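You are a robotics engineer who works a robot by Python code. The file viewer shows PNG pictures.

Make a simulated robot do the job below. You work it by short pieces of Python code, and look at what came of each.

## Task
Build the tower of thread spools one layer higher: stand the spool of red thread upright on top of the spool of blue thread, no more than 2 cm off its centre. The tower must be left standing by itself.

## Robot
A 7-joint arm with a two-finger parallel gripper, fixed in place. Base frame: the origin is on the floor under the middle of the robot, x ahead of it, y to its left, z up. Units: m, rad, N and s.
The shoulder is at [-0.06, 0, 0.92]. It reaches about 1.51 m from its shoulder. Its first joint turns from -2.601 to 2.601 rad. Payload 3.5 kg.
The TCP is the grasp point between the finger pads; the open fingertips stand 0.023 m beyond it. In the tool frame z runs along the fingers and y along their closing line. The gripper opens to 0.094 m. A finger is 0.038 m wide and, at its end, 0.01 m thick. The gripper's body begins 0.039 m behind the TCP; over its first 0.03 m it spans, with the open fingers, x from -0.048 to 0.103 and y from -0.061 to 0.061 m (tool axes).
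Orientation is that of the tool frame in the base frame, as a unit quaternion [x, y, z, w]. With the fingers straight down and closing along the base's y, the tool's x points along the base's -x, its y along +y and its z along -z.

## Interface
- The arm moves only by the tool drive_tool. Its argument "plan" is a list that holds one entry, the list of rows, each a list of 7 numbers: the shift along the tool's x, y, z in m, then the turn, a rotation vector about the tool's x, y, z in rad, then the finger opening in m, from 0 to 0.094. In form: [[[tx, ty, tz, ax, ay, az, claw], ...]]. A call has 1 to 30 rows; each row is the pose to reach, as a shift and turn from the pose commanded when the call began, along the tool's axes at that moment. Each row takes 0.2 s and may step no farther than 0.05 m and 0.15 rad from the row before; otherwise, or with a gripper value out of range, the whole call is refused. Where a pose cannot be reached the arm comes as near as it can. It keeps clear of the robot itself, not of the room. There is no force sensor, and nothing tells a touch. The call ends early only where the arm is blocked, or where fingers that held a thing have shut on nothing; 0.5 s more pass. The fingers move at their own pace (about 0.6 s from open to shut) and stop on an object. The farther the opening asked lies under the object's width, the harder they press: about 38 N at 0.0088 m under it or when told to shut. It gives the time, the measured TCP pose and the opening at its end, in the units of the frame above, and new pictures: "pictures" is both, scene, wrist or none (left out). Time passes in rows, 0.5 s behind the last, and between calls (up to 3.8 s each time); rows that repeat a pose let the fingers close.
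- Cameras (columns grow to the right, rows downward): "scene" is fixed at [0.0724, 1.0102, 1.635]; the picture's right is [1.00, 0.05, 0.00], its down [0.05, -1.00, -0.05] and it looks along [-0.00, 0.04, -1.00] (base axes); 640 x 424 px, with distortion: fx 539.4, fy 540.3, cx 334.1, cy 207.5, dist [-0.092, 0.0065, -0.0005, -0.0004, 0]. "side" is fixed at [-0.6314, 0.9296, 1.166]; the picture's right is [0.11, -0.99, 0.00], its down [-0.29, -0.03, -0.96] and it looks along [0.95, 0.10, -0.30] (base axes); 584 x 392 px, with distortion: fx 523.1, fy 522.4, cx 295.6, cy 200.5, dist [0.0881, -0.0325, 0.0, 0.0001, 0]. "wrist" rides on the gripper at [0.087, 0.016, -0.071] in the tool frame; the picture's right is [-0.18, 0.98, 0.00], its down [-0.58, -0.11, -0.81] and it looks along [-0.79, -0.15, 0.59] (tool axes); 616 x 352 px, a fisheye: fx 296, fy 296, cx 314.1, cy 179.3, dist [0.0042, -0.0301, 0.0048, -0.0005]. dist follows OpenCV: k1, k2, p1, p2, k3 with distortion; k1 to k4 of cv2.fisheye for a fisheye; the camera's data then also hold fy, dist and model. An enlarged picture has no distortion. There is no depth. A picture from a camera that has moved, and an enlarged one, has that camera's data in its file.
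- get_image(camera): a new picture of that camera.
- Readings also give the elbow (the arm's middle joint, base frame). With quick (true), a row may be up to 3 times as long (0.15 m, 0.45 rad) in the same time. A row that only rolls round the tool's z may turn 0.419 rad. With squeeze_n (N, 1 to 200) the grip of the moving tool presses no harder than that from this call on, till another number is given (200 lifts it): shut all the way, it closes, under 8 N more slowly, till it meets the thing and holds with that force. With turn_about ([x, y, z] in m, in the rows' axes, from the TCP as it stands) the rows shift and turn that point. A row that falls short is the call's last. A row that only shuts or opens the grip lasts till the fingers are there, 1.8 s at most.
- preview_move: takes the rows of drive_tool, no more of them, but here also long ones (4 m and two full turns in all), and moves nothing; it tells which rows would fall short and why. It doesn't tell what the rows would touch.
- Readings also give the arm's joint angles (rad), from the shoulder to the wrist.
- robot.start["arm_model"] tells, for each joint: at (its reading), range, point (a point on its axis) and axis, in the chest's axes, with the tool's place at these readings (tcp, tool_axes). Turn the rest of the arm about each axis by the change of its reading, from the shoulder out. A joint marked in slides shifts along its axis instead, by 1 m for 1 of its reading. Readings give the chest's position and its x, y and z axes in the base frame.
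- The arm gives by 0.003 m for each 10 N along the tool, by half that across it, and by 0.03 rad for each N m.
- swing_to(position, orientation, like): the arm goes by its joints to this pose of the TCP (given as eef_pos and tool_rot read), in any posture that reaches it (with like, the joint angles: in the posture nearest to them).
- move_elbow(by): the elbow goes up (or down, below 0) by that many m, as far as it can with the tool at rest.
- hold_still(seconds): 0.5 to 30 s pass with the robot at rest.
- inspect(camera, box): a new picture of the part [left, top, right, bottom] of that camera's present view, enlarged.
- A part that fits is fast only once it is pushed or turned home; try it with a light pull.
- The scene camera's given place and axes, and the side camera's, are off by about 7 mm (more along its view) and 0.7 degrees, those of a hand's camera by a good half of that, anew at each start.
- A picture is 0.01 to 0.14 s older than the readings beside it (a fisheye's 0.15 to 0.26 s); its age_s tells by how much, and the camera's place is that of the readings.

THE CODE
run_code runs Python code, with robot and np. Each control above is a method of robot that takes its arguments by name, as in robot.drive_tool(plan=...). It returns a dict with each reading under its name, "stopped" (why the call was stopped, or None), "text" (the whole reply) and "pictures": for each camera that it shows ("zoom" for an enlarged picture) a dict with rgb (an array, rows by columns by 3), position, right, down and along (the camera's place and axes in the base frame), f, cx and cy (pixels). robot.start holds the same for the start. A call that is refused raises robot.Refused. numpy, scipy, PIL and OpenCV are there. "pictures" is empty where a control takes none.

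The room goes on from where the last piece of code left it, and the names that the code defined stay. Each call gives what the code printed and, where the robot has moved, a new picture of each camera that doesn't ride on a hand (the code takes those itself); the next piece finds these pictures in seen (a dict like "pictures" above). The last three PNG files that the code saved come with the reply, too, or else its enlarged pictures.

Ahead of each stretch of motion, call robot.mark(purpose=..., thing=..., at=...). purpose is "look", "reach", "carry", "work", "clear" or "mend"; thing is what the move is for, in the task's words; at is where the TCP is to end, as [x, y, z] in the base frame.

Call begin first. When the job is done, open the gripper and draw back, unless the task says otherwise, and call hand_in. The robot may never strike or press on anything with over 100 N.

Request:
begin()

```text
The code runs in /workdir/runs/start0.
time_s: 0.0
eef_pos: [-0.1052, 0.8614, 1.0502]
tool_rot: [-0.001, 1.0, -0.001, 0.0]
opening: 0.0942
joint angles: [-1.623, 1.911, 0.176, 0.197, 0.0, -1.909, 1.623]
elbow: [-0.0996, 0.7666, 1.1905]
chest position: [-0.0608, 0.002, 0.9186]
chest axes: [[1.0, 0.0, 0.0008], [0.0, 1.0, -0.0016], [-0.0008, 0.0016, 1.0]]
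at 0 s; pictures: scene, side
```

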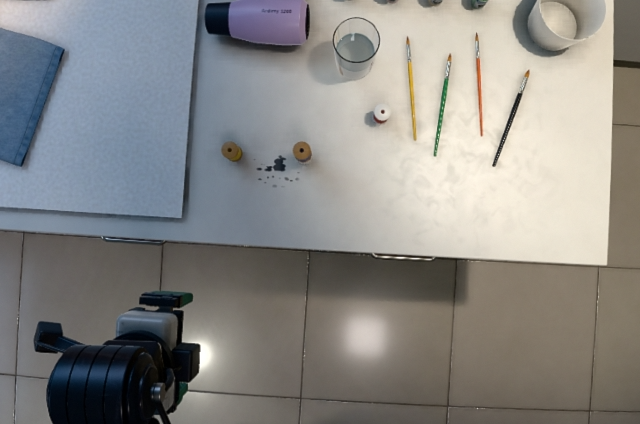

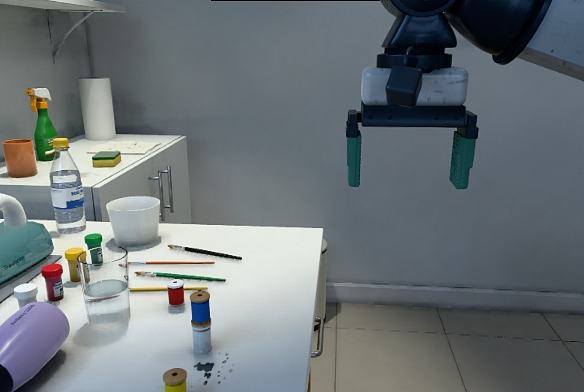

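```python
print(robot.start.keys())
print(robot.start['arm_model'])
for k,v in robot.start['pictures'].items():
    print(k,{a:b for a,b in v.items() if a!='rgb'})
z1=robot.inspect(camera='scene',box=[270,85,410,185])
z2=robot.inspect(camera='side',box=[140,270,250,365])
z3=robot.get_image(camera='wrist')
for z in (z1,z2,z3):
    print(z['text'])
    for k,v in z['pictures'].items():
        print(k,v['rgb'].shape,{a:b for a,b in v.items() if a!='rgb'})
from PIL import Image
Image.fromarray(z1['pictures']['zoom']['rgb']).save('a.png')
Image.fromarray(z2['pictures']['zoom']['rgb']).save('b.png')
Image.fromarray(z3['pictures']['wrist']['rgb']).save('c.png')
```

```text
dict_keys(['stopped', 'text', 'time_s', 'eef_pos', 'tool_rot', 'opening', 'joint angles', 'elbow', 'chest position', 'chest axes', 'pictures', 'arm_model'])
{'at': [-1.62281, 1.91044, 0.17593, 0.19705, -0.00017, -1.90956, 1.62281], 'range': [[-2.56563, 2.56563], [0.66323, 2.40855], [0.0, 0.40143], [0.0, 0.40143], [-2.86234, 2.86234], [-2.00713, 2.00713], [-3.00197, 3.00197]], 'point': [[0.0006, -0.0013, -0.129], [0.0007, -0.0015, 0.001], [-0.0284, 0.5593, 0.2004], [-0.039, 0.7635, 0.273], [-0.039, 0.7635, 0.273], [-0.0439, 0.8576, 0.3065], [-0.0439, 0.8578, 0.2415]], 'axis': [[-0.0008, 0.0016, -1.0], [0.9986, 0.052, -0.0007], [-0.0488, 0.9411, 0.3346], [-0.0488, 0.9411, 0.3346], [-0.0488, 0.9411, 0.3346], [0.9986, 0.052, -0.0005], [-0.0006, 0.0023, -1.0]], 'slides': [False, False, True, True, False, False, False], 'tcp': [-0.044, 0.858, 0.1345], 'tool_axes': [[-1.0, -0.0001, 0.0006], [0.0, 1.0, 0.0023], [-0.0006, 0.0023, -1.0]]}
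scene {'position': array([0.0724, 1.0102, 1.635 ]), 'right': array([0.9985, 0.054 , 0.    ]), 'down': array([ 0.054 , -0.9975, -0.0451]), 'along': array([-0.0024,  0.045 , -0.999 ]), 'f': 539.4, 'cx': 334.1, 'cy': 207.5, 'fy': 540.3, 'dist': array([-0.092 ,  0.0065, -0.0005, -0.0004,  0.    ]), 'model': 'radial', 'age_s': 0.022}
wrist {'position': array([-0.1926,  0.8778,  1.1201]), 'right': array([ 0.1833,  0.983 , -0.0022]), 'down': array([ 0.5808, -0.1064,  0.8071]), 'along': array([ 0.7931, -0.1492, -0.5905]), 'f': 296.0, 'cx': 314.1, 'cy': 179.3, 'fy': 296.0, 'dist': array([ 0.0042, -0.0301,  0.0048, -0.0005]), 'model': 'fisheye', 'age_s': 0.204}
side {'position': array([-0.6314,  0.9296,  1.166 ]), 'right': array([ 0.1063, -0.9943,  0.    ]), 'down': array([-0.2942, -0.0314, -0.9552]), 'along': array([ 0.9498,  0.1015, -0.2959]), 'f': 523.1, 'cx': 295.6, 'cy': 200.5, 'fy': 522.4, 'dist': array([ 0.0881, -0.0325,  0.    ,  0.0001,  0.    ]), 'model': 'radial', 'age_s': 0.052}
4.20 times; it has an f, cx and cy of its own
zoom (422, 640, 3) {'position': array([0.0724, 1.0102, 1.635 ]), 'right': array([0.9985, 0.054 , 0.    ]), 'down': array([ 0.054 , -0.9975, -0.0451]), 'along': array([-0.0024,  0.045 , -0.999 ]), 'f': 2264.4, 'cx': 294.9, 'cy': 516.7, 'age_s': 0.022}
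4.15 times; it has an f, cx and cy of its own
zoom (391, 584, 3) {'position': array([-0.6314,  0.9296,  1.166 ]), 'right': array([ 0.1063, -0.9943,  0.    ]), 'down': array([-0.2942, -0.0314, -0.9552]), 'along': array([ 0.9498,  0.1015, -0.2959]), 'f': 2171.6, 'cx': 705.9, 'cy': -286.5, 'age_s': 0.052}
taken
wrist (352, 616, 3) {'position': array([-0.1926,  0.8778,  1.1201]), 'right': array([ 0.1833,  0.983 , -0.0022]), 'down': array([ 0.5808, -0.1064,  0.8071]), 'along': array([ 0.7931, -0.1492, -0.5905]), 'f': 296.0, 'cx': 314.1, 'cy': 179.3, 'fy': 296.0, 'dist': array([ 0.0042, -0.0301,  0.0048, -0.0005]), 'model': 'fisheye', 'age_s': 0.204}
at 0 s; pictures: a.png, b.png, c.png
```

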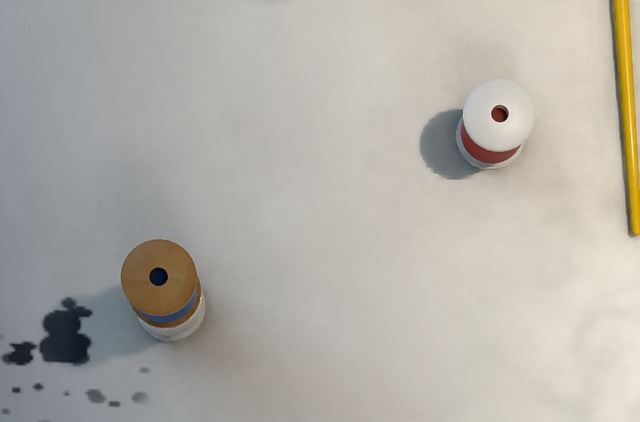

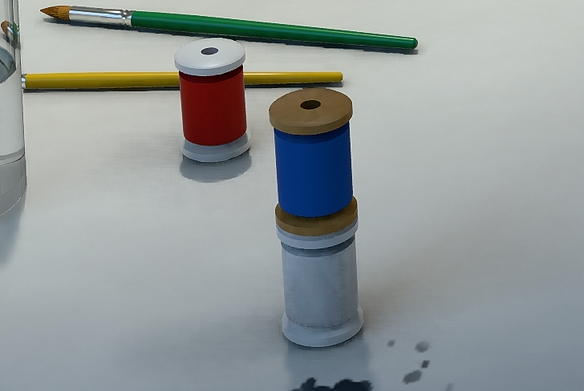

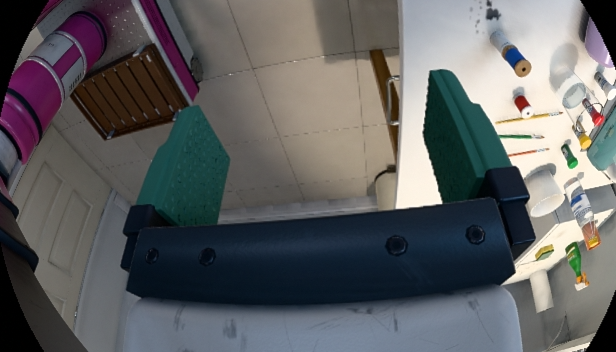

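```python
import cv2
from scipy.spatial.transform import Rotation as R
def ray(c,u,v):
    fy=c.get('fy',c['f'])
    K=np.array([[c['f'],0,c['cx']],[0,fy,c['cy']],[0,0,1.]])
    p=np.array([[[u,v]]],float)
    m=c.get('model')
    if m=='fisheye': n=cv2.fisheye.undistortPoints(p,K,np.array(c['dist'],float))[0,0]
    elif m=='radial': n=cv2.undistortPoints(p,K,np.array(c['dist'],float))[0,0]
    else: n=np.array([(u-c['cx'])/c['f'],(v-c['cy'])/fy])
    d=n[0]*np.array(c['right'])+n[1]*np.array(c['down'])+np.array(c['along'])
    return np.array(c['position']),d/np.linalg.norm(d)
def tri(rs):
    A=np.zeros((3,3));b=np.zeros(3)
    for o,d in rs:
        M=np.eye(3)-np.outer(d,d);A+=M;b+=M@o
    p=np.linalg.solve(A,b)
    return p,[np.linalg.norm(np.cross(p-o,d)) for o,d in rs]
def atz(r,z):
    o,d=r;return o+d*(z-o[2])/d[2]
s=z1['pictures']['zoom'];d=z2['pictures']['zoom'];w=z3['pictures']['wrist']
print('red top',tri([ray(s,499.5,114),ray(d,209,50.5)]))
print('blue top',tri([ray(s,158.5,276.5),ray(d,311,104)]))
print('red top w',tri([ray(s,499.5,114),ray(d,209,50.5),ray(w,527,113)]))
print('blue top w',tri([ray(s,158.5,276.5),ray(d,311,104),ray(w,523,69)]))
z4=robot.inspect(camera='wrist',box=[470,20,570,130])
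print(z4['text'],{a:b for a,b in z4['pictures']['zoom'].items() if a!='rgb'})
Image.fromarray(z4['pictures']['zoom']['rgb']).save('a.png')
z5=robot.inspect(camera='side',box=[320,60,500,200])
Image.fromarray(z5['pictures']['zoom']['rgb']).save('b.png')
z6=robot.inspect(camera='scene',box=[20,270,240,424])
Image.fromarray(z6['pictures']['zoom']['rgb']).save('c.png')
```

```text
red top (array([0.13939608, 1.21023789, 0.77667261]), [np.float64(0.0032079070461621863), np.float64(0.003207907046162271)])
blue top (array([0.01617975, 1.13236581, 0.82084173]), [np.float64(0.0013493571542525634), np.float64(0.0013493571542522766)])
red top w (array([0.14199785, 1.20871882, 0.77410567]), [np.float64(0.0019360846233701396), np.float64(0.00588247737147703), np.float64(0.00541515639526858)])
blue top w (array([0.01716984, 1.13103666, 0.81785208]), [np.float64(0.0009811834403419181), np.float64(0.003928571123236122), np.float64(0.004374654299672547)])
2.38 times; it has an f, cx and cy of its own {'position': array([-0.1926,  0.8778,  1.1201]), 'right': array([ 0.1833,  0.983 , -0.0022]), 'down': array([ 0.5808, -0.1064,  0.8071]), 'along': array([ 0.7931, -0.1492, -0.5905]), 'f': 703.7, 'cx': -414.6, 'cy': 694.0, 'age_s': 0.204}
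at 0 s; pictures: a.png, b.png, c.png
```

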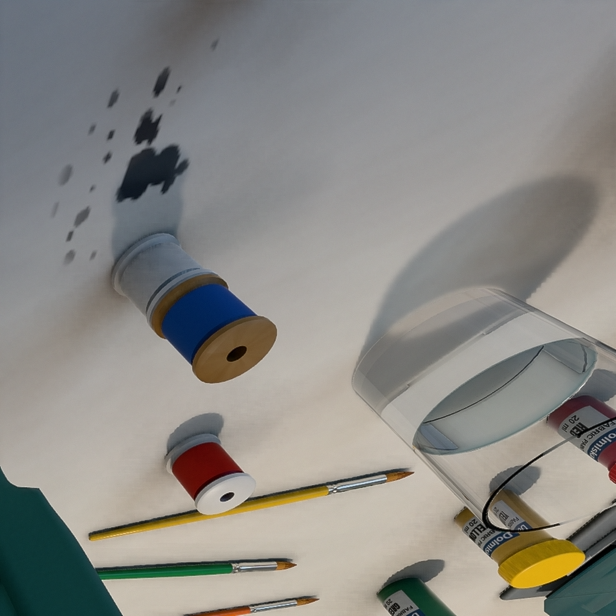

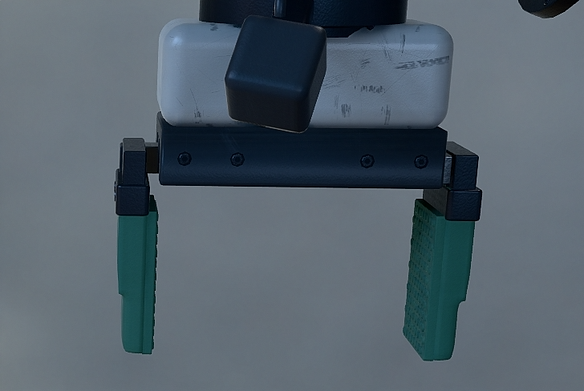

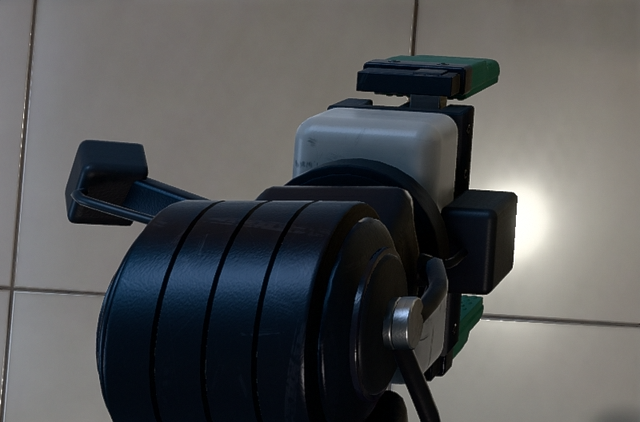

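```python
w4=z4['pictures']['zoom']
print('red top w',tri([ray(s,499.5,114),ray(d,209,50.5),ray(w4,227,496.5)]))
print('blue top w',tri([ray(s,158.5,276.5),ray(d,311,104),ray(w4,236.5,353.5)]))
g1=robot.inspect(camera='scene',box=[290,0,430,140])['pictures']['zoom']
g2=robot.inspect(camera='side',box=[60,230,200,340])['pictures']['zoom']
g3=robot.inspect(camera='side',box=[155,275,225,360])['pictures']['zoom']
for n,g in zip('abc',(g1,g2,g3)):
    print(g['rgb'].shape,g['f'],g['cx'],g['cy'])
    Image.fromarray(g['rgb']).save(n+'.png')
```

```text
red top w (array([0.14154069, 1.20906993, 0.77515189]), [np.float64(0.0020473491162213216), np.float64(0.005157685617985677), np.float64(0.004157861067477187)])
blue top w (array([0.01712859, 1.13128725, 0.81851786]), [np.float64(0.0008003104864981497), np.float64(0.0033425664824787422), np.float64(0.0035180704454479106)])
(422, 640, 3) 1592.2 241.9 621.6
(391, 584, 3) 1872.0 876.4 -104.1
(391, 584, 3) 2431.1 778.6 -344.1
at 0 s; pictures: a.png, b.png, c.png
```

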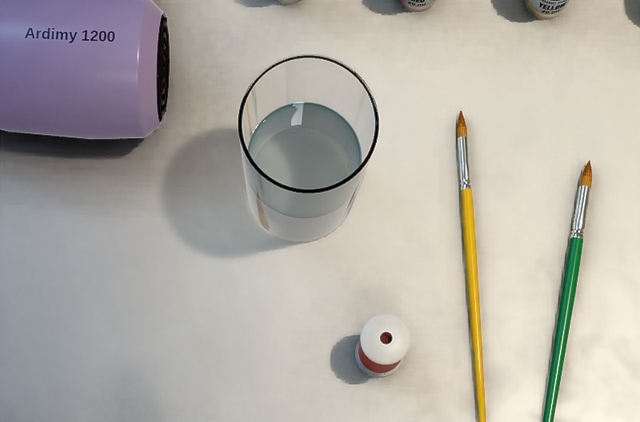

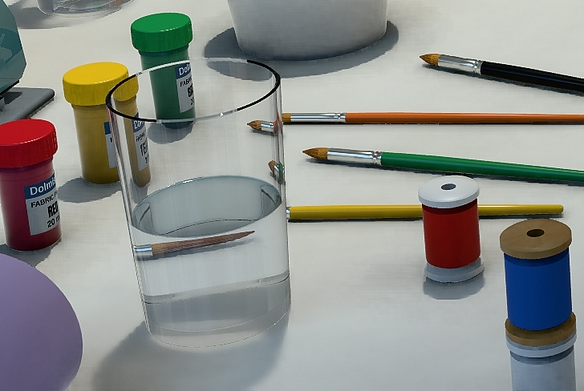

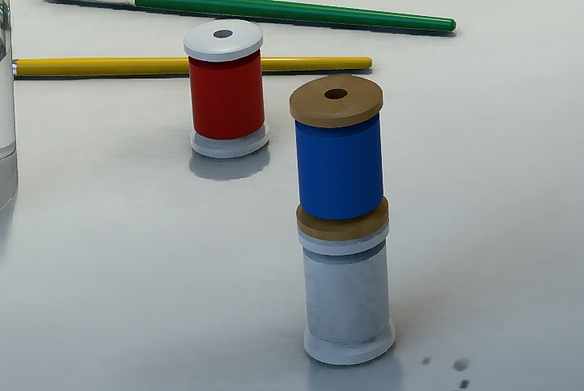

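```python
gp,e=tri([ray(g1,308.5,123.5),ray(g2,193.5,90)]);print('glass',gp,e,'r',70.5/g1['f']*np.dot(gp-g1['position'],g1['along']))
def proj(c,P):
    P=np.atleast_2d(P)-np.array(c['position'])
    X=np.stack([P@np.array(c[k]) for k in('right','down','along')],1)
    fy=c.get('fy',c['f'])
    K=np.array([[c['f'],0,c['cx']],[0,fy,c['cy']],[0,0,1.]])
    m=c.get('model')
    if m=='fisheye': return cv2.fisheye.projectPoints(X[None],np.zeros(3),np.zeros(3),K,np.array(c['dist'],float))[0][0]
    if m=='radial': return cv2.projectPoints(X,np.zeros(3),np.zeros(3),K,np.array(c['dist'],float))[0][:,0]
    return np.stack([X[:,0]/X[:,2]*c['f']+c['cx'],X[:,1]/X[:,2]*fy+c['cy']],1)
def circ(c,r,n=60):
    t=np.linspace(0,2*np.pi,n);return np.array(c)+r*np.stack([np.cos(t),np.sin(t),0*t],1)
def onray(r,p):
    o,dd=r;return o+dd*np.dot(p-o,dd)
rt=onray(ray(g3,223,33.5),np.array([0.1415,1.209,0.775]));bt=onray(ray(g3,336,94),np.array([0.0171,1.1313,0.8185]))
print(rt,bt)
for nm,p,r in(('red',rt,.0138),('blue',bt,.0140)):
    for h in (0,.003,.036,.038,.040,.042,.044,.08,.082,.084,.086):
        q=proj(g3,circ(p-[0,0,h],r));print(nm,h,q.min(0).round(1),q.max(0).round(1))
print('brush tips',tri([ray(g1,461.5,110),ray(g2,268,212)]),tri([ray(g1,589,159),ray(g2,303,152)]))
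```

```text
glass [0.08935082 1.30309989 0.84209872] [np.float64(0.0036032665904189793), np.float64(0.003603266590418928)] r 0.03565506681027655
[0.14041104 1.21370395 0.77627253] [0.01704254 1.13420724 0.82011203]
red 0 [183.8  16.8] [262.1  50.8]
red 0.003 [184.4  24.3] [262.6  58.5]
red 0.036 [191.  105.4] [268.3 141.6]
red 0.038 [191.4 110.2] [268.6 146.5]
red 0.04 [191.8 115.1] [269.  151.5]
red 0.042 [192.2 119.9] [269.3 156.5]
red 0.044 [192.6 124.7] [269.7 161.4]
red 0.08 [199.5 210.7] [275.7 249.5]
red 0.082 [199.9 215.5] [276.  254.4]
red 0.084 [200.3 220.2] [276.3 259.2]
red 0.086 [200.7 224.9] [276.6 264. ]
blue 0 [289.3  72.9] [382.7 116. ]
blue 0.003 [289.8  81.7] [383.2 125. ]
blue 0.036 [296.2 176.6] [388.3 222.9]
blue 0.038 [296.6 182.3] [388.6 228.7]
blue 0.04 [297. 188.] [388.9 234.6]
blue 0.042 [297.4 193.6] [389.2 240.4]
blue 0.044 [297.8 199.3] [389.5 246.2]
blue 0.08 [304.5 299.6] [394.9 349.4]
blue 0.082 [304.9 305.1] [395.2 355. ]
blue 0.084 [305.2 310.5] [395.5 360.7]
blue 0.086 [305.6 316. ] [395.8 366.3]
brush tips (array([0.18287135, 1.33715283, 0.73797984]), [np.float64(0.012523425149665368), np.float64(0.012523425149665207)]) (array([0.25361034, 1.33072373, 0.73502576]), [np.float64(0.004093807855880271), np.float64(0.004093807855880294)])
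at 0 s; pictures: none, as the robot has not moved
```

```python
cmd_p=np.array(robot.start['eef_pos'],float);cmd_R=R.from_quat(robot.start['tool_rot'])
def rows_for(poses):
    out=[]
    for p,Rr,o in poses:
        out.append([*map(float,cmd_R.inv().apply(np.array(p)-cmd_p)),*map(float,(cmd_R.inv()*Rr).as_rotvec()),float(o)])
    return out
def steps(rows):
    a=np.vstack([np.zeros(7),rows])
    return np.linalg.norm(np.diff(a[:,:3],axis=0),axis=1).max(),np.linalg.norm(np.diff(a[:,3:6],axis=0),axis=1).max()
def go(poses,**kw):
    global cmd_p,cmd_R
    r=robot.drive_tool(plan=[rows_for(poses)],**kw)
    cmd_p=np.array(poses[-1][0],float);cmd_R=poses[-1][1]
    print(r['text']);print('stopped',r['stopped'],'cmd',cmd_p.round(4))
    return r
def ease(t): return t*t*(3-2*t)
def bez(P,t):
    P=[np.array(p,float) for p in P]
    while len(P)>1: P=[a*(1-t)+b*t for a,b in zip(P[:-1],P[1:])]
    return P[0]
Rdown=R.from_quat([0,1,0,0])
Rg=R.from_euler('z',108,degrees=True)*Rdown
print(Rg.as_matrix().round(3))
pre=np.array([0.1415,1.209,0.835])
N=22
rv=(cmd_R.inv()*Rg).as_rotvec()
poses=[]
for i in range(1,N+1):
    t=ease(i/N);tr=ease(min(1,i/(N-2)))
    poses.append((bez([cmd_p,[-0.01,0.995,1.02],pre+[0,0,0.13],pre],t),cmd_R*R.from_rotvec(rv*tr),0.094+(0.062-0.094)*tr))
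rows=rows_for(poses);print(steps(rows))
print(np.array([p[0] for p in poses]).round(3))
print(robot.preview_move(plan=[rows])['text'])
```

```text
[[ 0.309 -0.951  0.   ]
 [-0.951 -0.309  0.   ]
 [-0.     0.    -1.   ]]
(np.float64(0.03887266253009069), np.float64(0.14075098498657831))
[[-0.103  0.864  1.05 ]
 [-0.098  0.871  1.048]
 [-0.09   0.882  1.045]
 [-0.079  0.898  1.042]
 [-0.065  0.918  1.037]
 [-0.049  0.941  1.031]
 [-0.03   0.967  1.024]
 [-0.01   0.996  1.015]
 [ 0.011  1.026  1.005]
 [ 0.033  1.056  0.993]
 [ 0.054  1.085  0.98 ]
 [ 0.073  1.113  0.966]
 [ 0.091  1.138  0.95 ]
 [ 0.106  1.159  0.933]
 [ 0.118  1.176  0.916]
 [ 0.128  1.189  0.899]
 [ 0.134  1.199  0.883]
 [ 0.138  1.204  0.867]
 [ 0.14   1.207  0.854]
 [ 0.141  1.209  0.844]
 [ 0.141  1.209  0.837]
 [ 0.142  1.209  0.835]]
every row is in reach
at 0 s; pictures: scene, side
```

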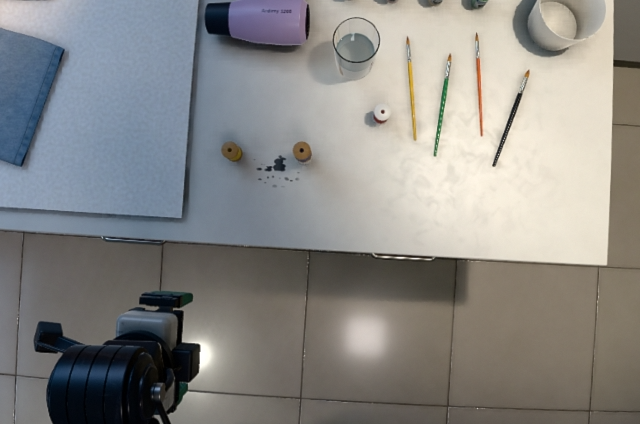

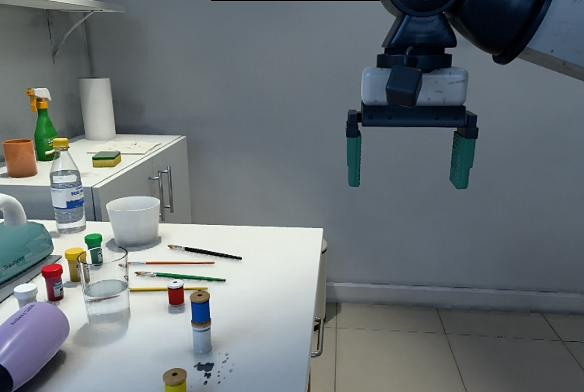

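```python
robot.mark(purpose='reach',thing='spool of red thread',at=[0.1415,1.209,0.767])
r1=go(poses)
w1=robot.get_image(camera='wrist')['pictures']['wrist']
wz1=robot.inspect(camera='wrist',box=[230,0,430,150])['pictures']['zoom']
sz1=robot.inspect(camera='side',box=[90,190,270,360])['pictures']['zoom']
for n,g in zip('abc',(w1,wz1,sz1)):
    print(g['rgb'].shape,g['f'],g['cx'],g['cy'])
    Image.fromarray(g['rgb']).save(n+'.png')
print(proj(w1,[0.1415,1.209,0.775]),proj(wz1,[0.1415,1.209,0.775]))
```

```text
time_s: 5.4
eef_pos: [0.1415, 1.2074, 0.8369]
tool_rot: [0.807, -0.59, 0.0, -0.001]
opening: 0.0622
joint angles: [-1.405, 1.646, 0.333, 0.353, -0.002, -1.644, -0.476]
elbow: [0.1232, 1.1084, 1.0039]
joints allow a turn about the tool's z of: [3.491, -2.443]
chest position: [-0.0606, 0.0025, 0.9187]
chest axes: [[1.0, 0.0, 0.0006], [0.0, 1.0, -0.0022], [-0.0006, 0.0022, 1.0]]
stopped None cmd [0.1415 1.209  0.835 ]
(352, 616, 3) 296.0 314.1 179.3
(616, 616, 3) 752.5 253.7 625.5
(391, 584, 3) 1212.0 556.5 24.4
[[314.64446354  76.06065217]] [[255.14303627 351.87630607]]
at 5 s; pictures: scene, side, a.png, b.png, c.png
```

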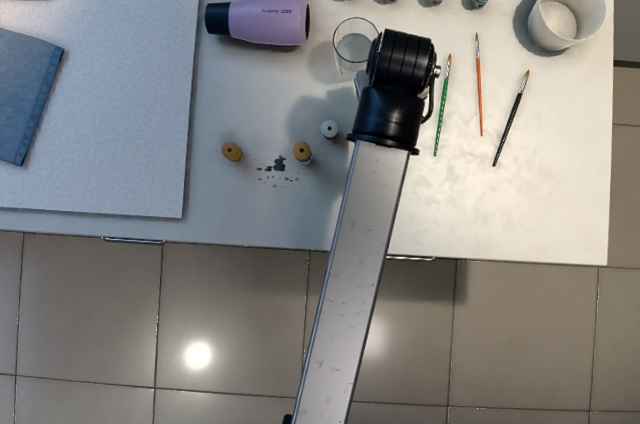

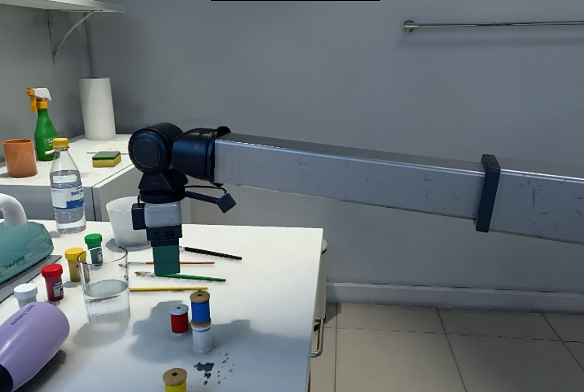

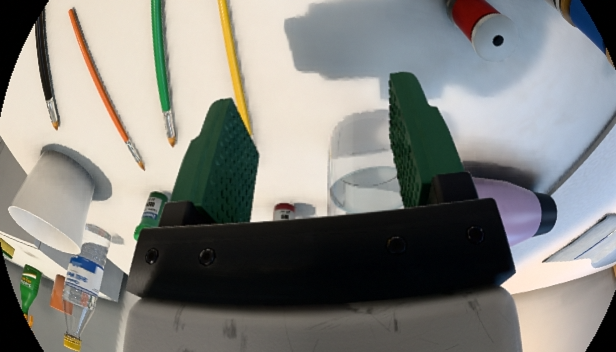

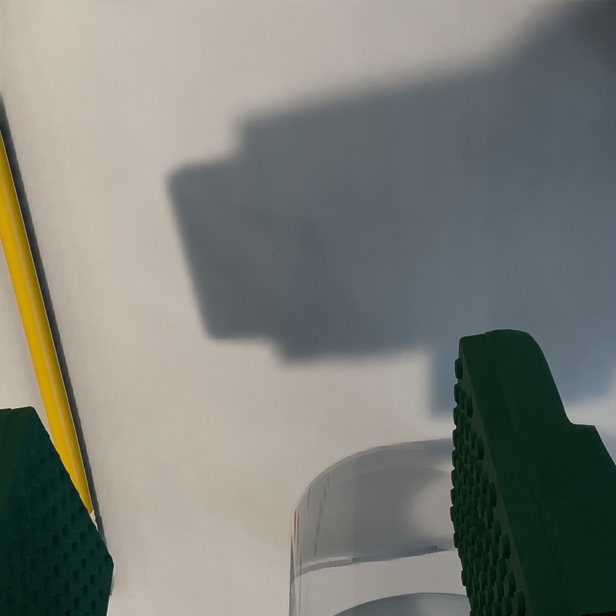

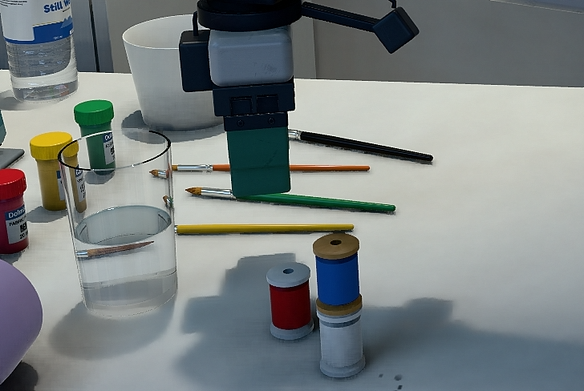

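```python
s2=robot.inspect(camera='scene',box=[270,105,370,175])['pictures']['zoom']
d2=robot.inspect(camera='side',box=[155,280,225,360])['pictures']['zoom']
w2=robot.inspect(camera='wrist',box=[430,0,530,80])['pictures']['zoom']
for n,g in zip('abc',(s2,d2,w2)):
    print(g['rgb'].shape,g['f'],g['cx'],g['cy'])
    Image.fromarray(g['rgb']).save(n+'.png')
print(tri([ray(seen['scene'],329,129),ray(sz1,288.5,271),ray(w1,498,40.5)]))
```

```text
(422, 640, 3) 3242.6 405.0 617.6
(391, 584, 3) 2582.8 809.0 -390.0
(616, 616, 3) 902.5 -389.3 891.9
(array([0.05227013, 1.17146335, 0.77893775]), [np.float64(0.0038894607416907114), np.float64(0.006395202581925829), np.float64(0.00863682027367782)])
at 5 s; pictures: a.png, b.png, c.png
```

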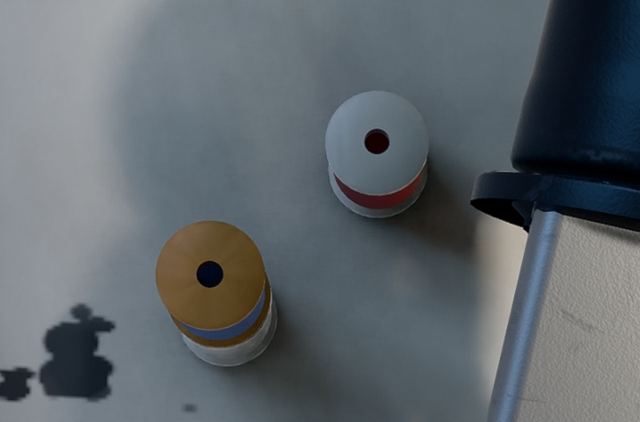

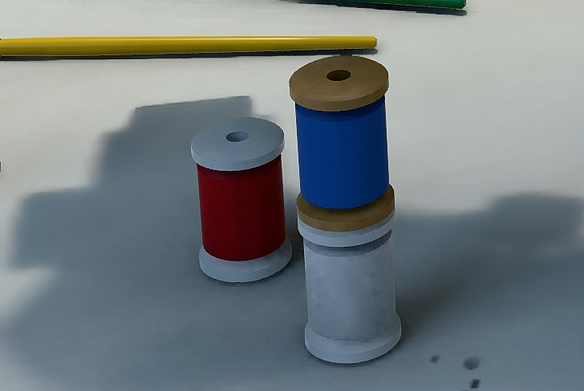

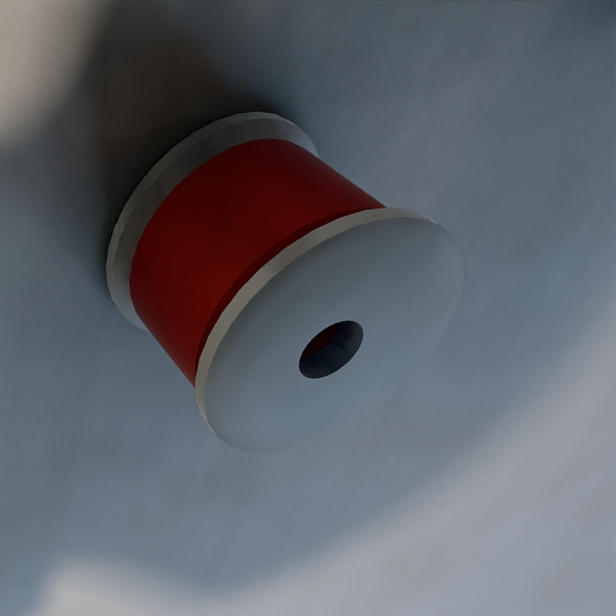

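```python
w3=robot.inspect(camera='wrist',box=[30,60,270,220])['pictures']['zoom']
s3=robot.inspect(camera='scene',box=[430,20,560,180])['pictures']['zoom']
d3=robot.inspect(camera='side',box=[115,180,250,300])['pictures']['zoom']
for n,g in zip('abc',(w3,s3,d3)):
    print(g['rgb'].shape,g['f'],g['cx'],g['cy'])
    Image.fromarray(g['rgb']).resize((g['rgb'].shape[1]*2,g['rgb'].shape[0]*2),Image.LANCZOS).save(n+'.png')
print({k:v for k,v in r1.items() if k not in('pictures','text')})
print({k:v for k,v in w1.items() if k!='rgb'})
```

```text
(616, 616, 3) 400.0 676.2 406.6
(422, 640, 3) 1381.2 -100.9 492.8
(391, 584, 3) 1709.6 658.4 67.0
{'stopped': None, 'time_s': 5.4, 'eef_pos': [0.1415, 1.2074, 0.8369], 'tool_rot': [0.807, -0.59, 0.0, -0.001], 'opening': 0.0622, 'joint angles': [-1.405, 1.646, 0.333, 0.353, -0.002, -1.644, -0.476], 'elbow': [0.1232, 1.1084, 1.0039], "joints allow a turn about the tool's z of": [3.491, -2.443], 'chest position': [-0.0606, 0.0025, 0.9187], 'chest axes': [[1.0, 0.0, 0.0006], [0.0, 1.0, -0.0022], [-0.0006, 0.0022, 1.0]]}
{'position': array([0.1524, 1.121 , 0.9075]), 'right': array([-0.9922, -0.1243, -0.0031]), 'down': array([-0.076 ,  0.5861,  0.8067]), 'along': array([-0.0985,  0.8006, -0.591 ]), 'f': 296.0, 'cx': 314.1, 'cy': 179.3, 'fy': 296.0, 'dist': array([ 0.0042, -0.0301,  0.0048, -0.0005]), 'model': 'fisheye', 'age_s': 0.201}
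at 5 s; pictures: a.png, b.png, c.png
```

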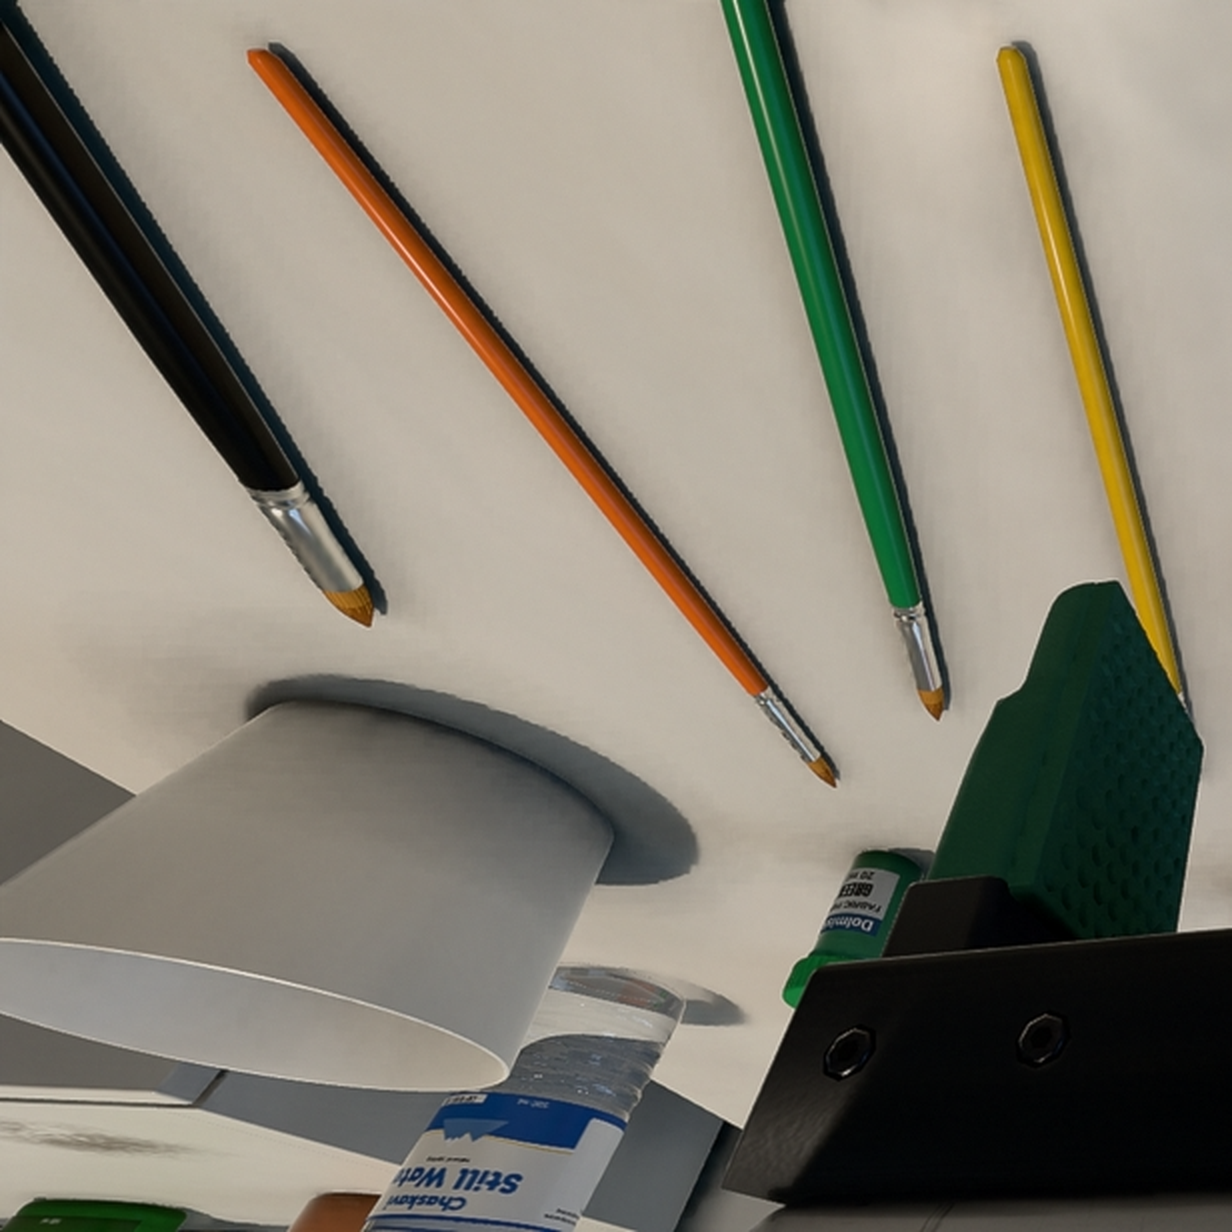

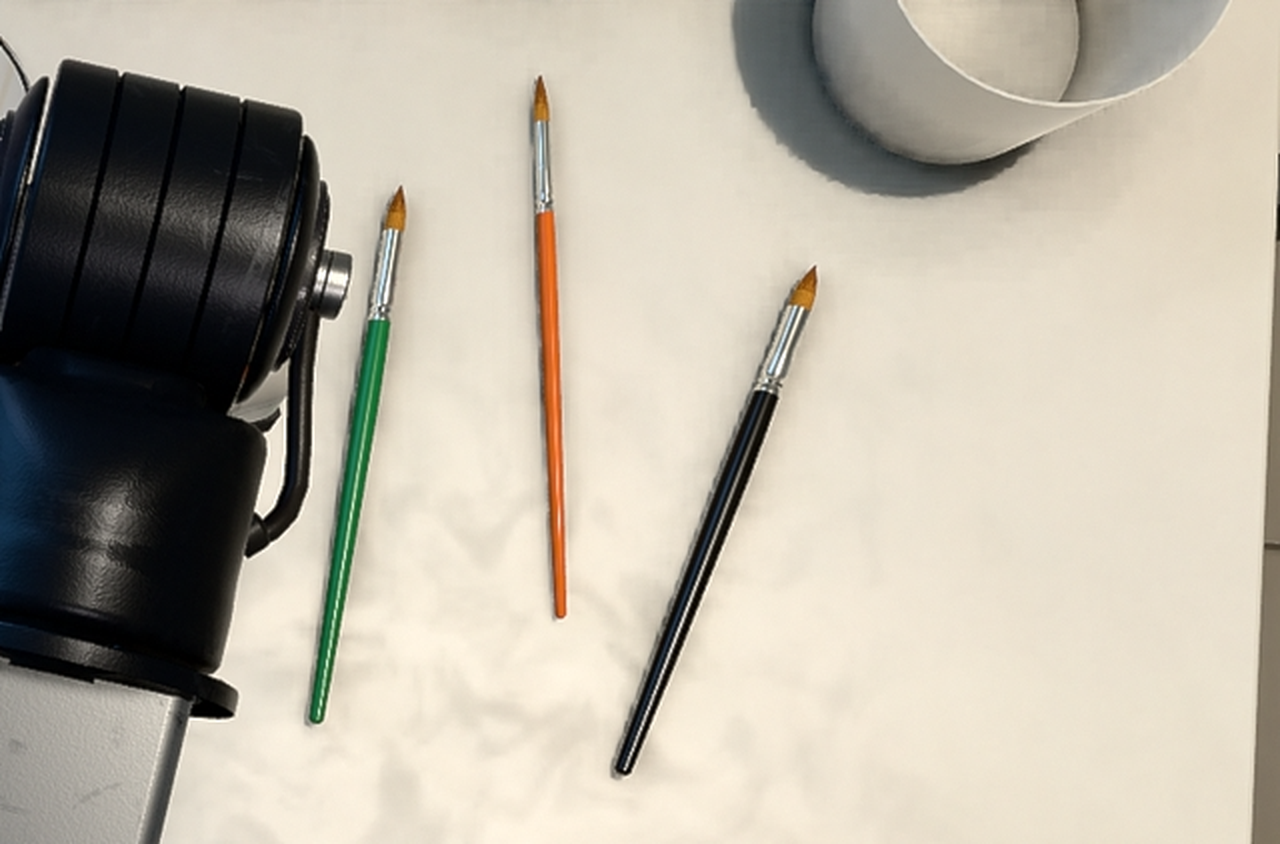

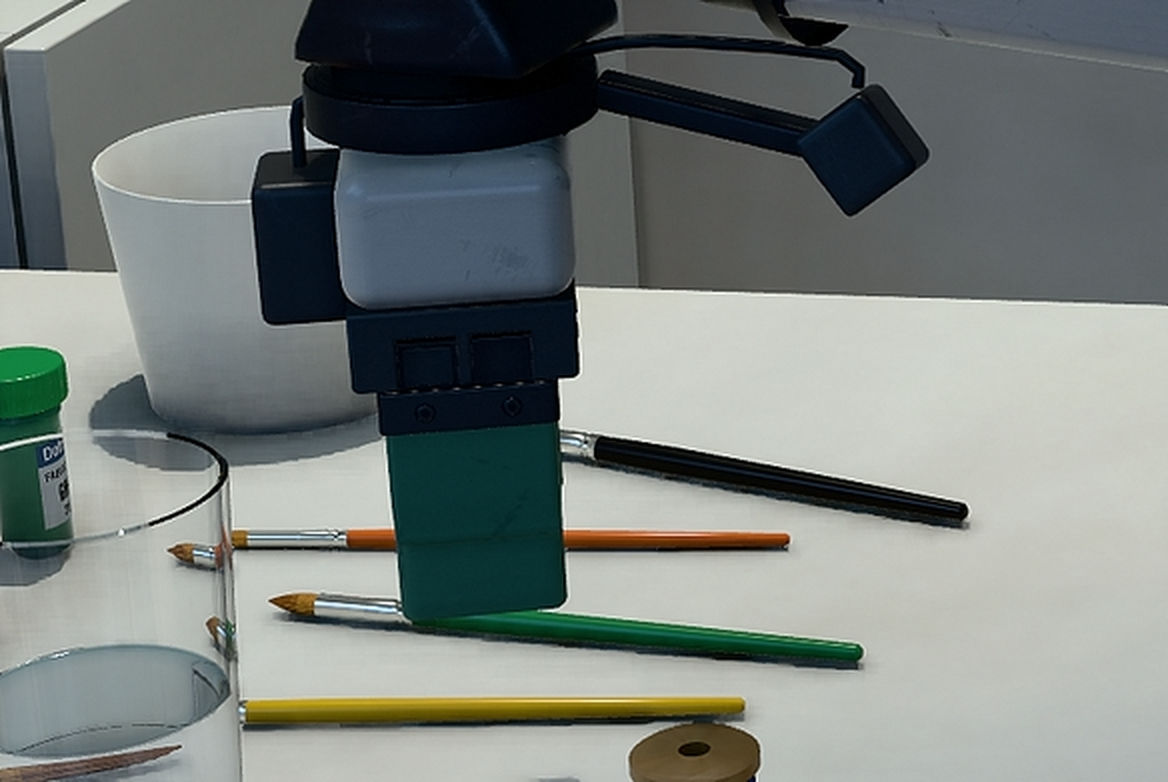

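```python
from scipy.optimize import least_squares
d5=z5['pictures']['zoom']
T0=(np.array(robot.start['eef_pos']),R.from_quat(robot.start['tool_rot']))
T1=(np.array(r1['eef_pos']),R.from_quat(r1['tool_rot']))
h=lambda u,v:((u-.5)/2,(v-.5)/2)
obs=[('red0','S',s,(499.5,114)),('red0','D',d,(209,50.5)),('red0','W0',w4,(227,496.5)),
('blue','S',s,(158.5,276.5)),('blue','D',d,(311,104)),('blue','W0',w4,(236.5,353.5)),('blue','S',s2,(209.5,274)),('blue','D',d2,(338.5,75)),
('red','S',s2,(376.5,141.5)),('red','D',d2,(236.5,136.5)),('red','W1',w2,(331,349.5)),
('gt','S',s3,h(401,185)),('gt','D',d3,h(269,601)),('gt','W1',w3,h(938,720)),('gt','W0',w4,(298,564)),
('ot','S',s3,h(540,74)),('ot','W1',w3,h(836,787)),('ot','W0',w4,(319,598)),
('kt','S',s3,h(815,265)),('kt','W1',w3,h(371,627)),('kt','D',g2,(419,57)),
('oe','S',s3,h(561,618)),('oe','D',d3,h(790,540)),('oe','W1',w3,h(252,52)),
('ge','S',s3,h(316,724)),('ge','D',d3,h(863,653)),
('ke','S',s3,h(622,774)),('ke','D',d3,h(968,512)),
('ye','S',s,(636,236)),('ye','D',d3,h(745,706)),('ye','W1',w3,h(1008,49)),('ye','W0',w4,(89,537)),
('yt','S',g1,(461.5,110)),('yt','W0',w4,(414,472))]
Ts={0:T0,1:T1}
scr_side=[(184,159),(237,160),(367,161),(421,162)];scr_w=[(474.5,234.5),(397,244.5),(207,256.5),(152,256)]
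def axes(c): return np.stack([c['right'],c['down'],c['along']],1)
def corr(c,e,te=None,T=None):
    A=axes(c);p=np.array(c['position'])+A@e[:3];A=A@R.from_rotvec(e[3:]).as_matrix()
    if te is not None:
        Q=R.from_rotvec(te[3:]).as_matrix();p=T[0]+te[:3]+Q@(p-T[0]);A=Q@A
    o=dict(c);o.update(position=p,right=A[:,0],down=A[:,1],along=A[:,2]);return o
def solve():
    names=sorted({o[0] for o in obs});nT=len(Ts)
    def unpack(x):
        E={'S':x[:6],'D':x[6:12],'W':x[12:18]};TE={k:x[18+6*i:24+6*i] for i,k in enumerate(Ts)}
        j=18+6*nT;return E,TE,x[j:j+4],dict(zip(names,x[j+4:].reshape(-1,3)))
    def ang(c,P,uv,sig):
        o,dd=ray(c,*uv);v=P-o;v/=np.linalg.norm(v);return np.cross(v,dd)/sig
    def cam(k,c,E,TE): return corr(c,E['W'],TE[int(k[1:])],Ts[int(k[1:])]) if k[0]=='W' else corr(c,E[k])
    def tw(i,q,TE): return Ts[i][0]+TE[i][:3]+R.from_rotvec(TE[i][3:]).apply(Ts[i][1].apply(q))
    def res(x):
        E,TE,sc,P=unpack(x);r=[]
        for n,k,c,uv in obs: r.append(ang(cam(k,c,E,TE),P[n],uv,(0.002 if k[0]=='W' else 0.0005)*(1 if len(n)>2 else 1.5)))
        for y,us,uw in zip((sc[2],sc[3],-sc[3],-sc[2]),scr_side,scr_w):
            q=tw(0,[sc[0],y,sc[1]],TE)
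            r.append(ang(cam('D',d5,E,TE),q,us,0.0007));r.append(ang(cam('W0',w,E,TE),q,uw,0.004))
        r.append(ang(cam('D',d3,E,TE),tw(1,[0,0.040,0.023],TE),h(485,614),0.001))
        r.append(ang(cam('D',d5,E,TE),tw(0,[0.018,0.052,0.023],TE),(140,354),0.002))
        r.append(ang(cam('D',d5,E,TE),tw(0,[0.018,-0.052,0.023],TE),(436,360),0.002))
        for k in 'SD': r+= [E[k][:3]/[.005,.005,.009],E[k][3:]/.008]
        r+=[E['W'][:3]/.003,E['W'][3:]/.005]
        for k in TE: r+=[TE[k][:3]/.001,TE[k][3:]/.003]
        return np.concatenate(r)
    x0=np.concatenate([np.zeros(18+6*nT),[.025,-.047,.04,.02]]+[tri([ray(c,*uv) for m,k,c,uv in obs if m==n])[0] for n in names])
    S=least_squares(res,x0,x_scale=0.001,loss='soft_l1')
    sd=np.sqrt(np.diag(np.linalg.inv(S.jac.T@S.jac)))
    E,TE,sc,P=unpack(S.x);_,_,_,PS=unpack(sd)
    print('cost',S.cost);print({k:v.round(4) for k,v in E.items()},{k:v.round(4) for k,v in TE.items()},sc.round(4))
    for n in names: print(n,P[n].round(4),PS[n].round(4))
    print(np.linalg.norm(S.fun.reshape(-1,3),axis=1).round(1))
    return E,TE,P
E,TE,P=solve()
dv=P['blue']-P['red'];print(dv,np.hypot(*dv[:2]),np.degrees(np.arctan2(dv[1],dv[0])))
```

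```text
cost 7.534636318187825
{'S': array([-0.0012,  0.0068, -0.0183, -0.0062,  0.0008, -0.0054]), 'D': array([ 0.003 ,  0.0012, -0.0027,  0.0064,  0.0152,  0.0043]), 'W': array([-0.001 ,  0.0021,  0.0016, -0.0027,  0.0004, -0.0004])} {0: array([ 0.0002,  0.0002,  0.0001, -0.0006, -0.0003, -0.001 ]), 1: array([-0.0001,  0.    , -0.0001,  0.0002,  0.0011,  0.0006])} [ 0.0275 -0.0472  0.039   0.0215]
blue [0.0154 1.1195 0.8265] [0.0012 0.001  0.0012]
ge [0.2361 1.1346 0.7439] [0.0017 0.0015 0.002 ]
gt [0.255  1.3162 0.7438] [0.0018 0.0019 0.002 ]
ke [0.3378 1.1239 0.7443] [0.0023 0.0018 0.0024]
kt [0.3941 1.2979 0.7434] [0.0026 0.0023 0.0024]
oe [0.3157 1.1749 0.7426] [0.0021 0.0017 0.0022]
ot [0.2999 1.3573 0.742 ] [0.0022 0.0026 0.0027]
red [0.0551 1.1643 0.7835] [0.0011 0.0011 0.0013]
red0 [0.1403 1.1969 0.7832] [0.0012 0.0013 0.0015]
ye [0.2014 1.1598 0.7433] [0.0013 0.0014 0.0018]
yt [0.1799 1.3415 0.7429] [0.0018 0.0025 0.0039]
[0.3 0.3 0.1 0.4 0.6 0.2 0.2 0.2 0.3 0.2 0.2 0.3 0.4 0.1 0.3 0.1 0.1 0.2
 0.1 0.1 0.1 0.2 0.4 0.5 0.  0.  0.1 0.1 0.5 0.3 0.2 0.3 0.  0.1 0.5 0.5
 0.2 0.5 0.3 0.2 0.2 0.1 1.  0.8 0.5 2.5 1.  0.7 2.1 0.9 0.6 0.3 0.4 0.2
 0.4]
[-0.0396883  -0.0447732   0.04301513] 0.059831432655076476 -131.5547414175475
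at 5 s; pictures: none, as the robot has not moved
```

```python
yaw=np.degrees(np.arctan2(dv[1],dv[0]))+180
Rg=R.from_euler('z',yaw,degrees=True)*Rdown*R.from_euler('y',14,degrees=True)
print(Rg.as_matrix().round(3))
assert Rg.as_matrix()[2,0]>0.2
grasp=P['red']+[0,0,-0.006]
pre2=grasp+[0,0,0.044]+np.array([0.663,0.748,0])*0.008
N=12
rv=(cmd_R.inv()*Rg).as_rotvec()
poses=[]
for i in range(1,N+1):
    t=ease(i/N);tr=ease(min(1,i/(N-0.7)))
    poses.append((bez([cmd_p,cmd_p*0.6+pre2*0.4+[0,0,0.008],pre2+[0.012,0.010,0.014],pre2],t),cmd_R*R.from_rotvec(rv*tr),0.062))
rows=rows_for(poses);print(steps(rows))
pv=robot.preview_move(plan=[rows])['text'];print(pv)
if pv.startswith('every row'):
    robot.mark(purpose='reach',thing='spool of red thread',at=[float(x) for x in grasp])
    r2=go(poses)
    w5=robot.get_image(camera='wrist')['pictures']['wrist']
    wz5=robot.inspect(camera='wrist',box=[220,10,420,170])['pictures']['zoom']
    dz5=robot.inspect(camera='side',box=[110,230,260,360])['pictures']['zoom']
    for n,g in zip('abc',(w5,wz5,dz5)):
        Image.fromarray(g['rgb']).save(n+'.png')
    print(proj(corr(wz5,E['W']),P['red']),proj(corr(dz5,E['D']),[P['red'],P['blue']]))
```

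```text
[[-0.644 -0.748 -0.16 ]
 [-0.726  0.663 -0.181]
 [ 0.242  0.    -0.97 ]]
(np.float64(0.01242962598472663), np.float64(0.14092827984756276))
every row is in reach
time_s: 8.2
eef_pos: [0.0603, 1.1697, 0.8234]
tool_rot: [-0.406, 0.906, -0.05, -0.108]
opening: 0.0622
joint angles: [-1.449, 1.632, 0.325, 0.344, 0.14, -1.826, 0.627]
elbow: [0.0768, 1.0973, 0.9872]
joints allow a turn about the tool's z of: [2.269, -3.491]
chest position: [-0.0607, 0.0025, 0.9186]
chest axes: [[1.0, 0.0, 0.0006], [0.0, 1.0, -0.0022], [-0.0006, 0.0022, 1.0]]
stopped None cmd [0.0604 1.1703 0.8215]
[[298.41092873 367.63556147]] [[272.28969397 234.31464646]
 [334.9116163  196.53940804]]
at 8 s; pictures: scene, side, a.png, b.png, c.png
```

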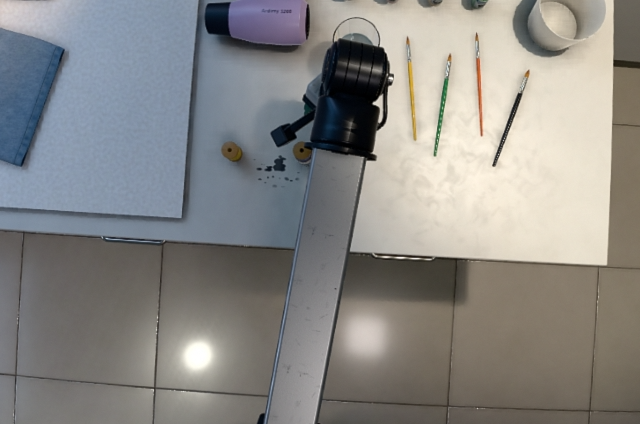

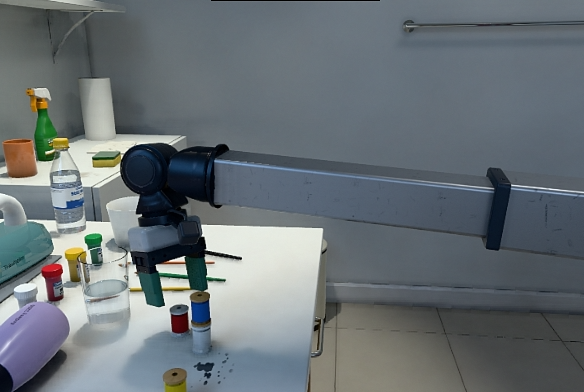

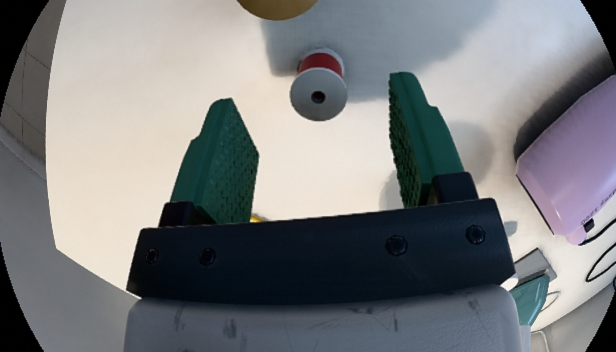

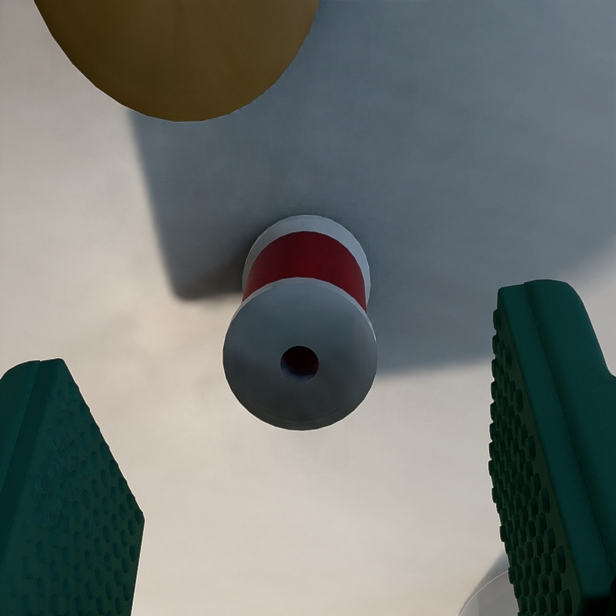

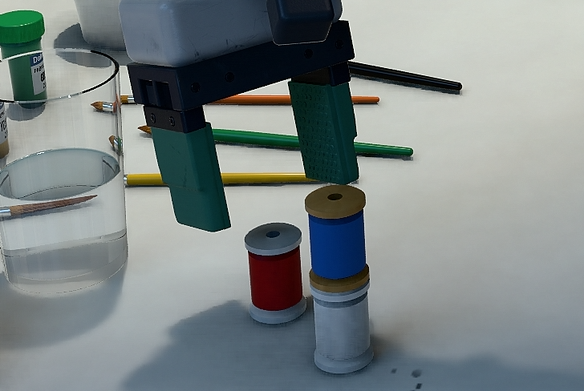

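```python
Ts[2]=(np.array(r2['eef_pos']),R.from_quat(r2['tool_rot']))
obs.append(('red','W2',wz5,(299.5,363.5)))
E,TE,P=solve()
grasp=P['red']+[0.0005,0.001,-0.008]
N=6
poses=[(bez([cmd_p,grasp],ease(i/N)),Rg,0.062+(0.048-0.062)*ease(i/N)) for i in range(1,N+1)]
poses+=[(grasp,Rg,0.0)]
robot.mark(purpose='reach',thing='spool of red thread',at=[float(x) for x in grasp])
r3=go(poses,squeeze_n=12)
w6=robot.get_image(camera='wrist')['pictures']['wrist']
wz6=robot.inspect(camera='wrist',box=[220,60,420,230])['pictures']['zoom']
dz6=robot.inspect(camera='side',box=[130,260,240,360])['pictures']['zoom']
for n,g in zip('abc',(w6,wz6,dz6)):
    Image.fromarray(g['rgb']).save(n+'.png')
print(proj(corr(wz6,E['W']),P['red']),proj(corr(dz6,E['D']),[P['red'],P['blue']]))
```

```text
cost 7.647626735984099
{'S': array([-0.0013,  0.0067, -0.0186, -0.0064,  0.0006, -0.0056]), 'D': array([ 0.003 ,  0.0013, -0.0031,  0.0064,  0.0151,  0.004 ]), 'W': array([-0.001 ,  0.0023,  0.0016, -0.0024,  0.0007, -0.0005])} {0: array([ 0.0002,  0.0002,  0.    , -0.0008, -0.0001, -0.0009]), 1: array([-0.0003, -0.    , -0.0002,  0.0002,  0.0013,  0.0006]), 2: array([ 0.0003,  0.0001,  0.0001,  0.    , -0.0001,  0.    ])} [ 0.0273 -0.0472  0.0391  0.0215]
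blue [0.0151 1.1195 0.8265] [0.001  0.0009 0.0012]
ge [0.2358 1.1346 0.7439] [0.0017 0.0014 0.002 ]
gt [0.2547 1.3163 0.7437] [0.0017 0.0018 0.002 ]
ke [0.3376 1.1239 0.7442] [0.0023 0.0017 0.0024]
kt [0.3939 1.298  0.7433] [0.0026 0.0021 0.0024]
oe [0.3155 1.1749 0.7426] [0.0021 0.0016 0.0022]
ot [0.2996 1.3574 0.7419] [0.0021 0.0024 0.0026]
red [0.0548 1.1643 0.7834] [0.0009 0.0009 0.0013]
red0 [0.14   1.1969 0.7832] [0.0011 0.0011 0.0015]
ye [0.2011 1.1597 0.7432] [0.0013 0.0012 0.0018]
yt [0.1796 1.3416 0.7428] [0.0017 0.0024 0.0039]
[0.3 0.3 0.1 0.4 0.6 0.2 0.2 0.2 0.4 0.1 0.3 0.3 0.4 0.1 0.3 0.1 0.1 0.2
 0.  0.1 0.1 0.2 0.4 0.5 0.  0.1 0.1 0.1 0.5 0.3 0.2 0.3 0.  0.1 0.1 0.4
 0.4 0.2 0.5 0.3 0.2 0.2 0.1 1.  0.7 0.5 2.5 1.1 0.7 2.1 1.  0.5 0.2 0.4
 0.4 0.5 0.3 0. ]
time_s: 11.7
eef_pos: [0.0567, 1.1652, 0.7773]
tool_rot: [-0.406, 0.906, -0.051, -0.11]
opening: 0.027
joint angles: [-1.45, 1.593, 0.323, 0.34, 0.14, -1.792, 0.623]
elbow: [0.072, 1.0957, 0.9435]
joints allow a turn about the tool's z of: [2.269, -3.491]
chest position: [-0.0607, 0.0025, 0.9186]
chest axes: [[1.0, 0.0, 0.0006], [0.0, 1.0, -0.0022], [-0.0006, 0.0022, 1.0]]
stopped None cmd [0.0553 1.1653 0.7754]
[[300.75891377 383.80081942]] [[266.85182949 187.58048601]
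 [348.3413653  138.37068293]]
at 12 s; pictures: scene, side, a.png, b.png, c.png
```

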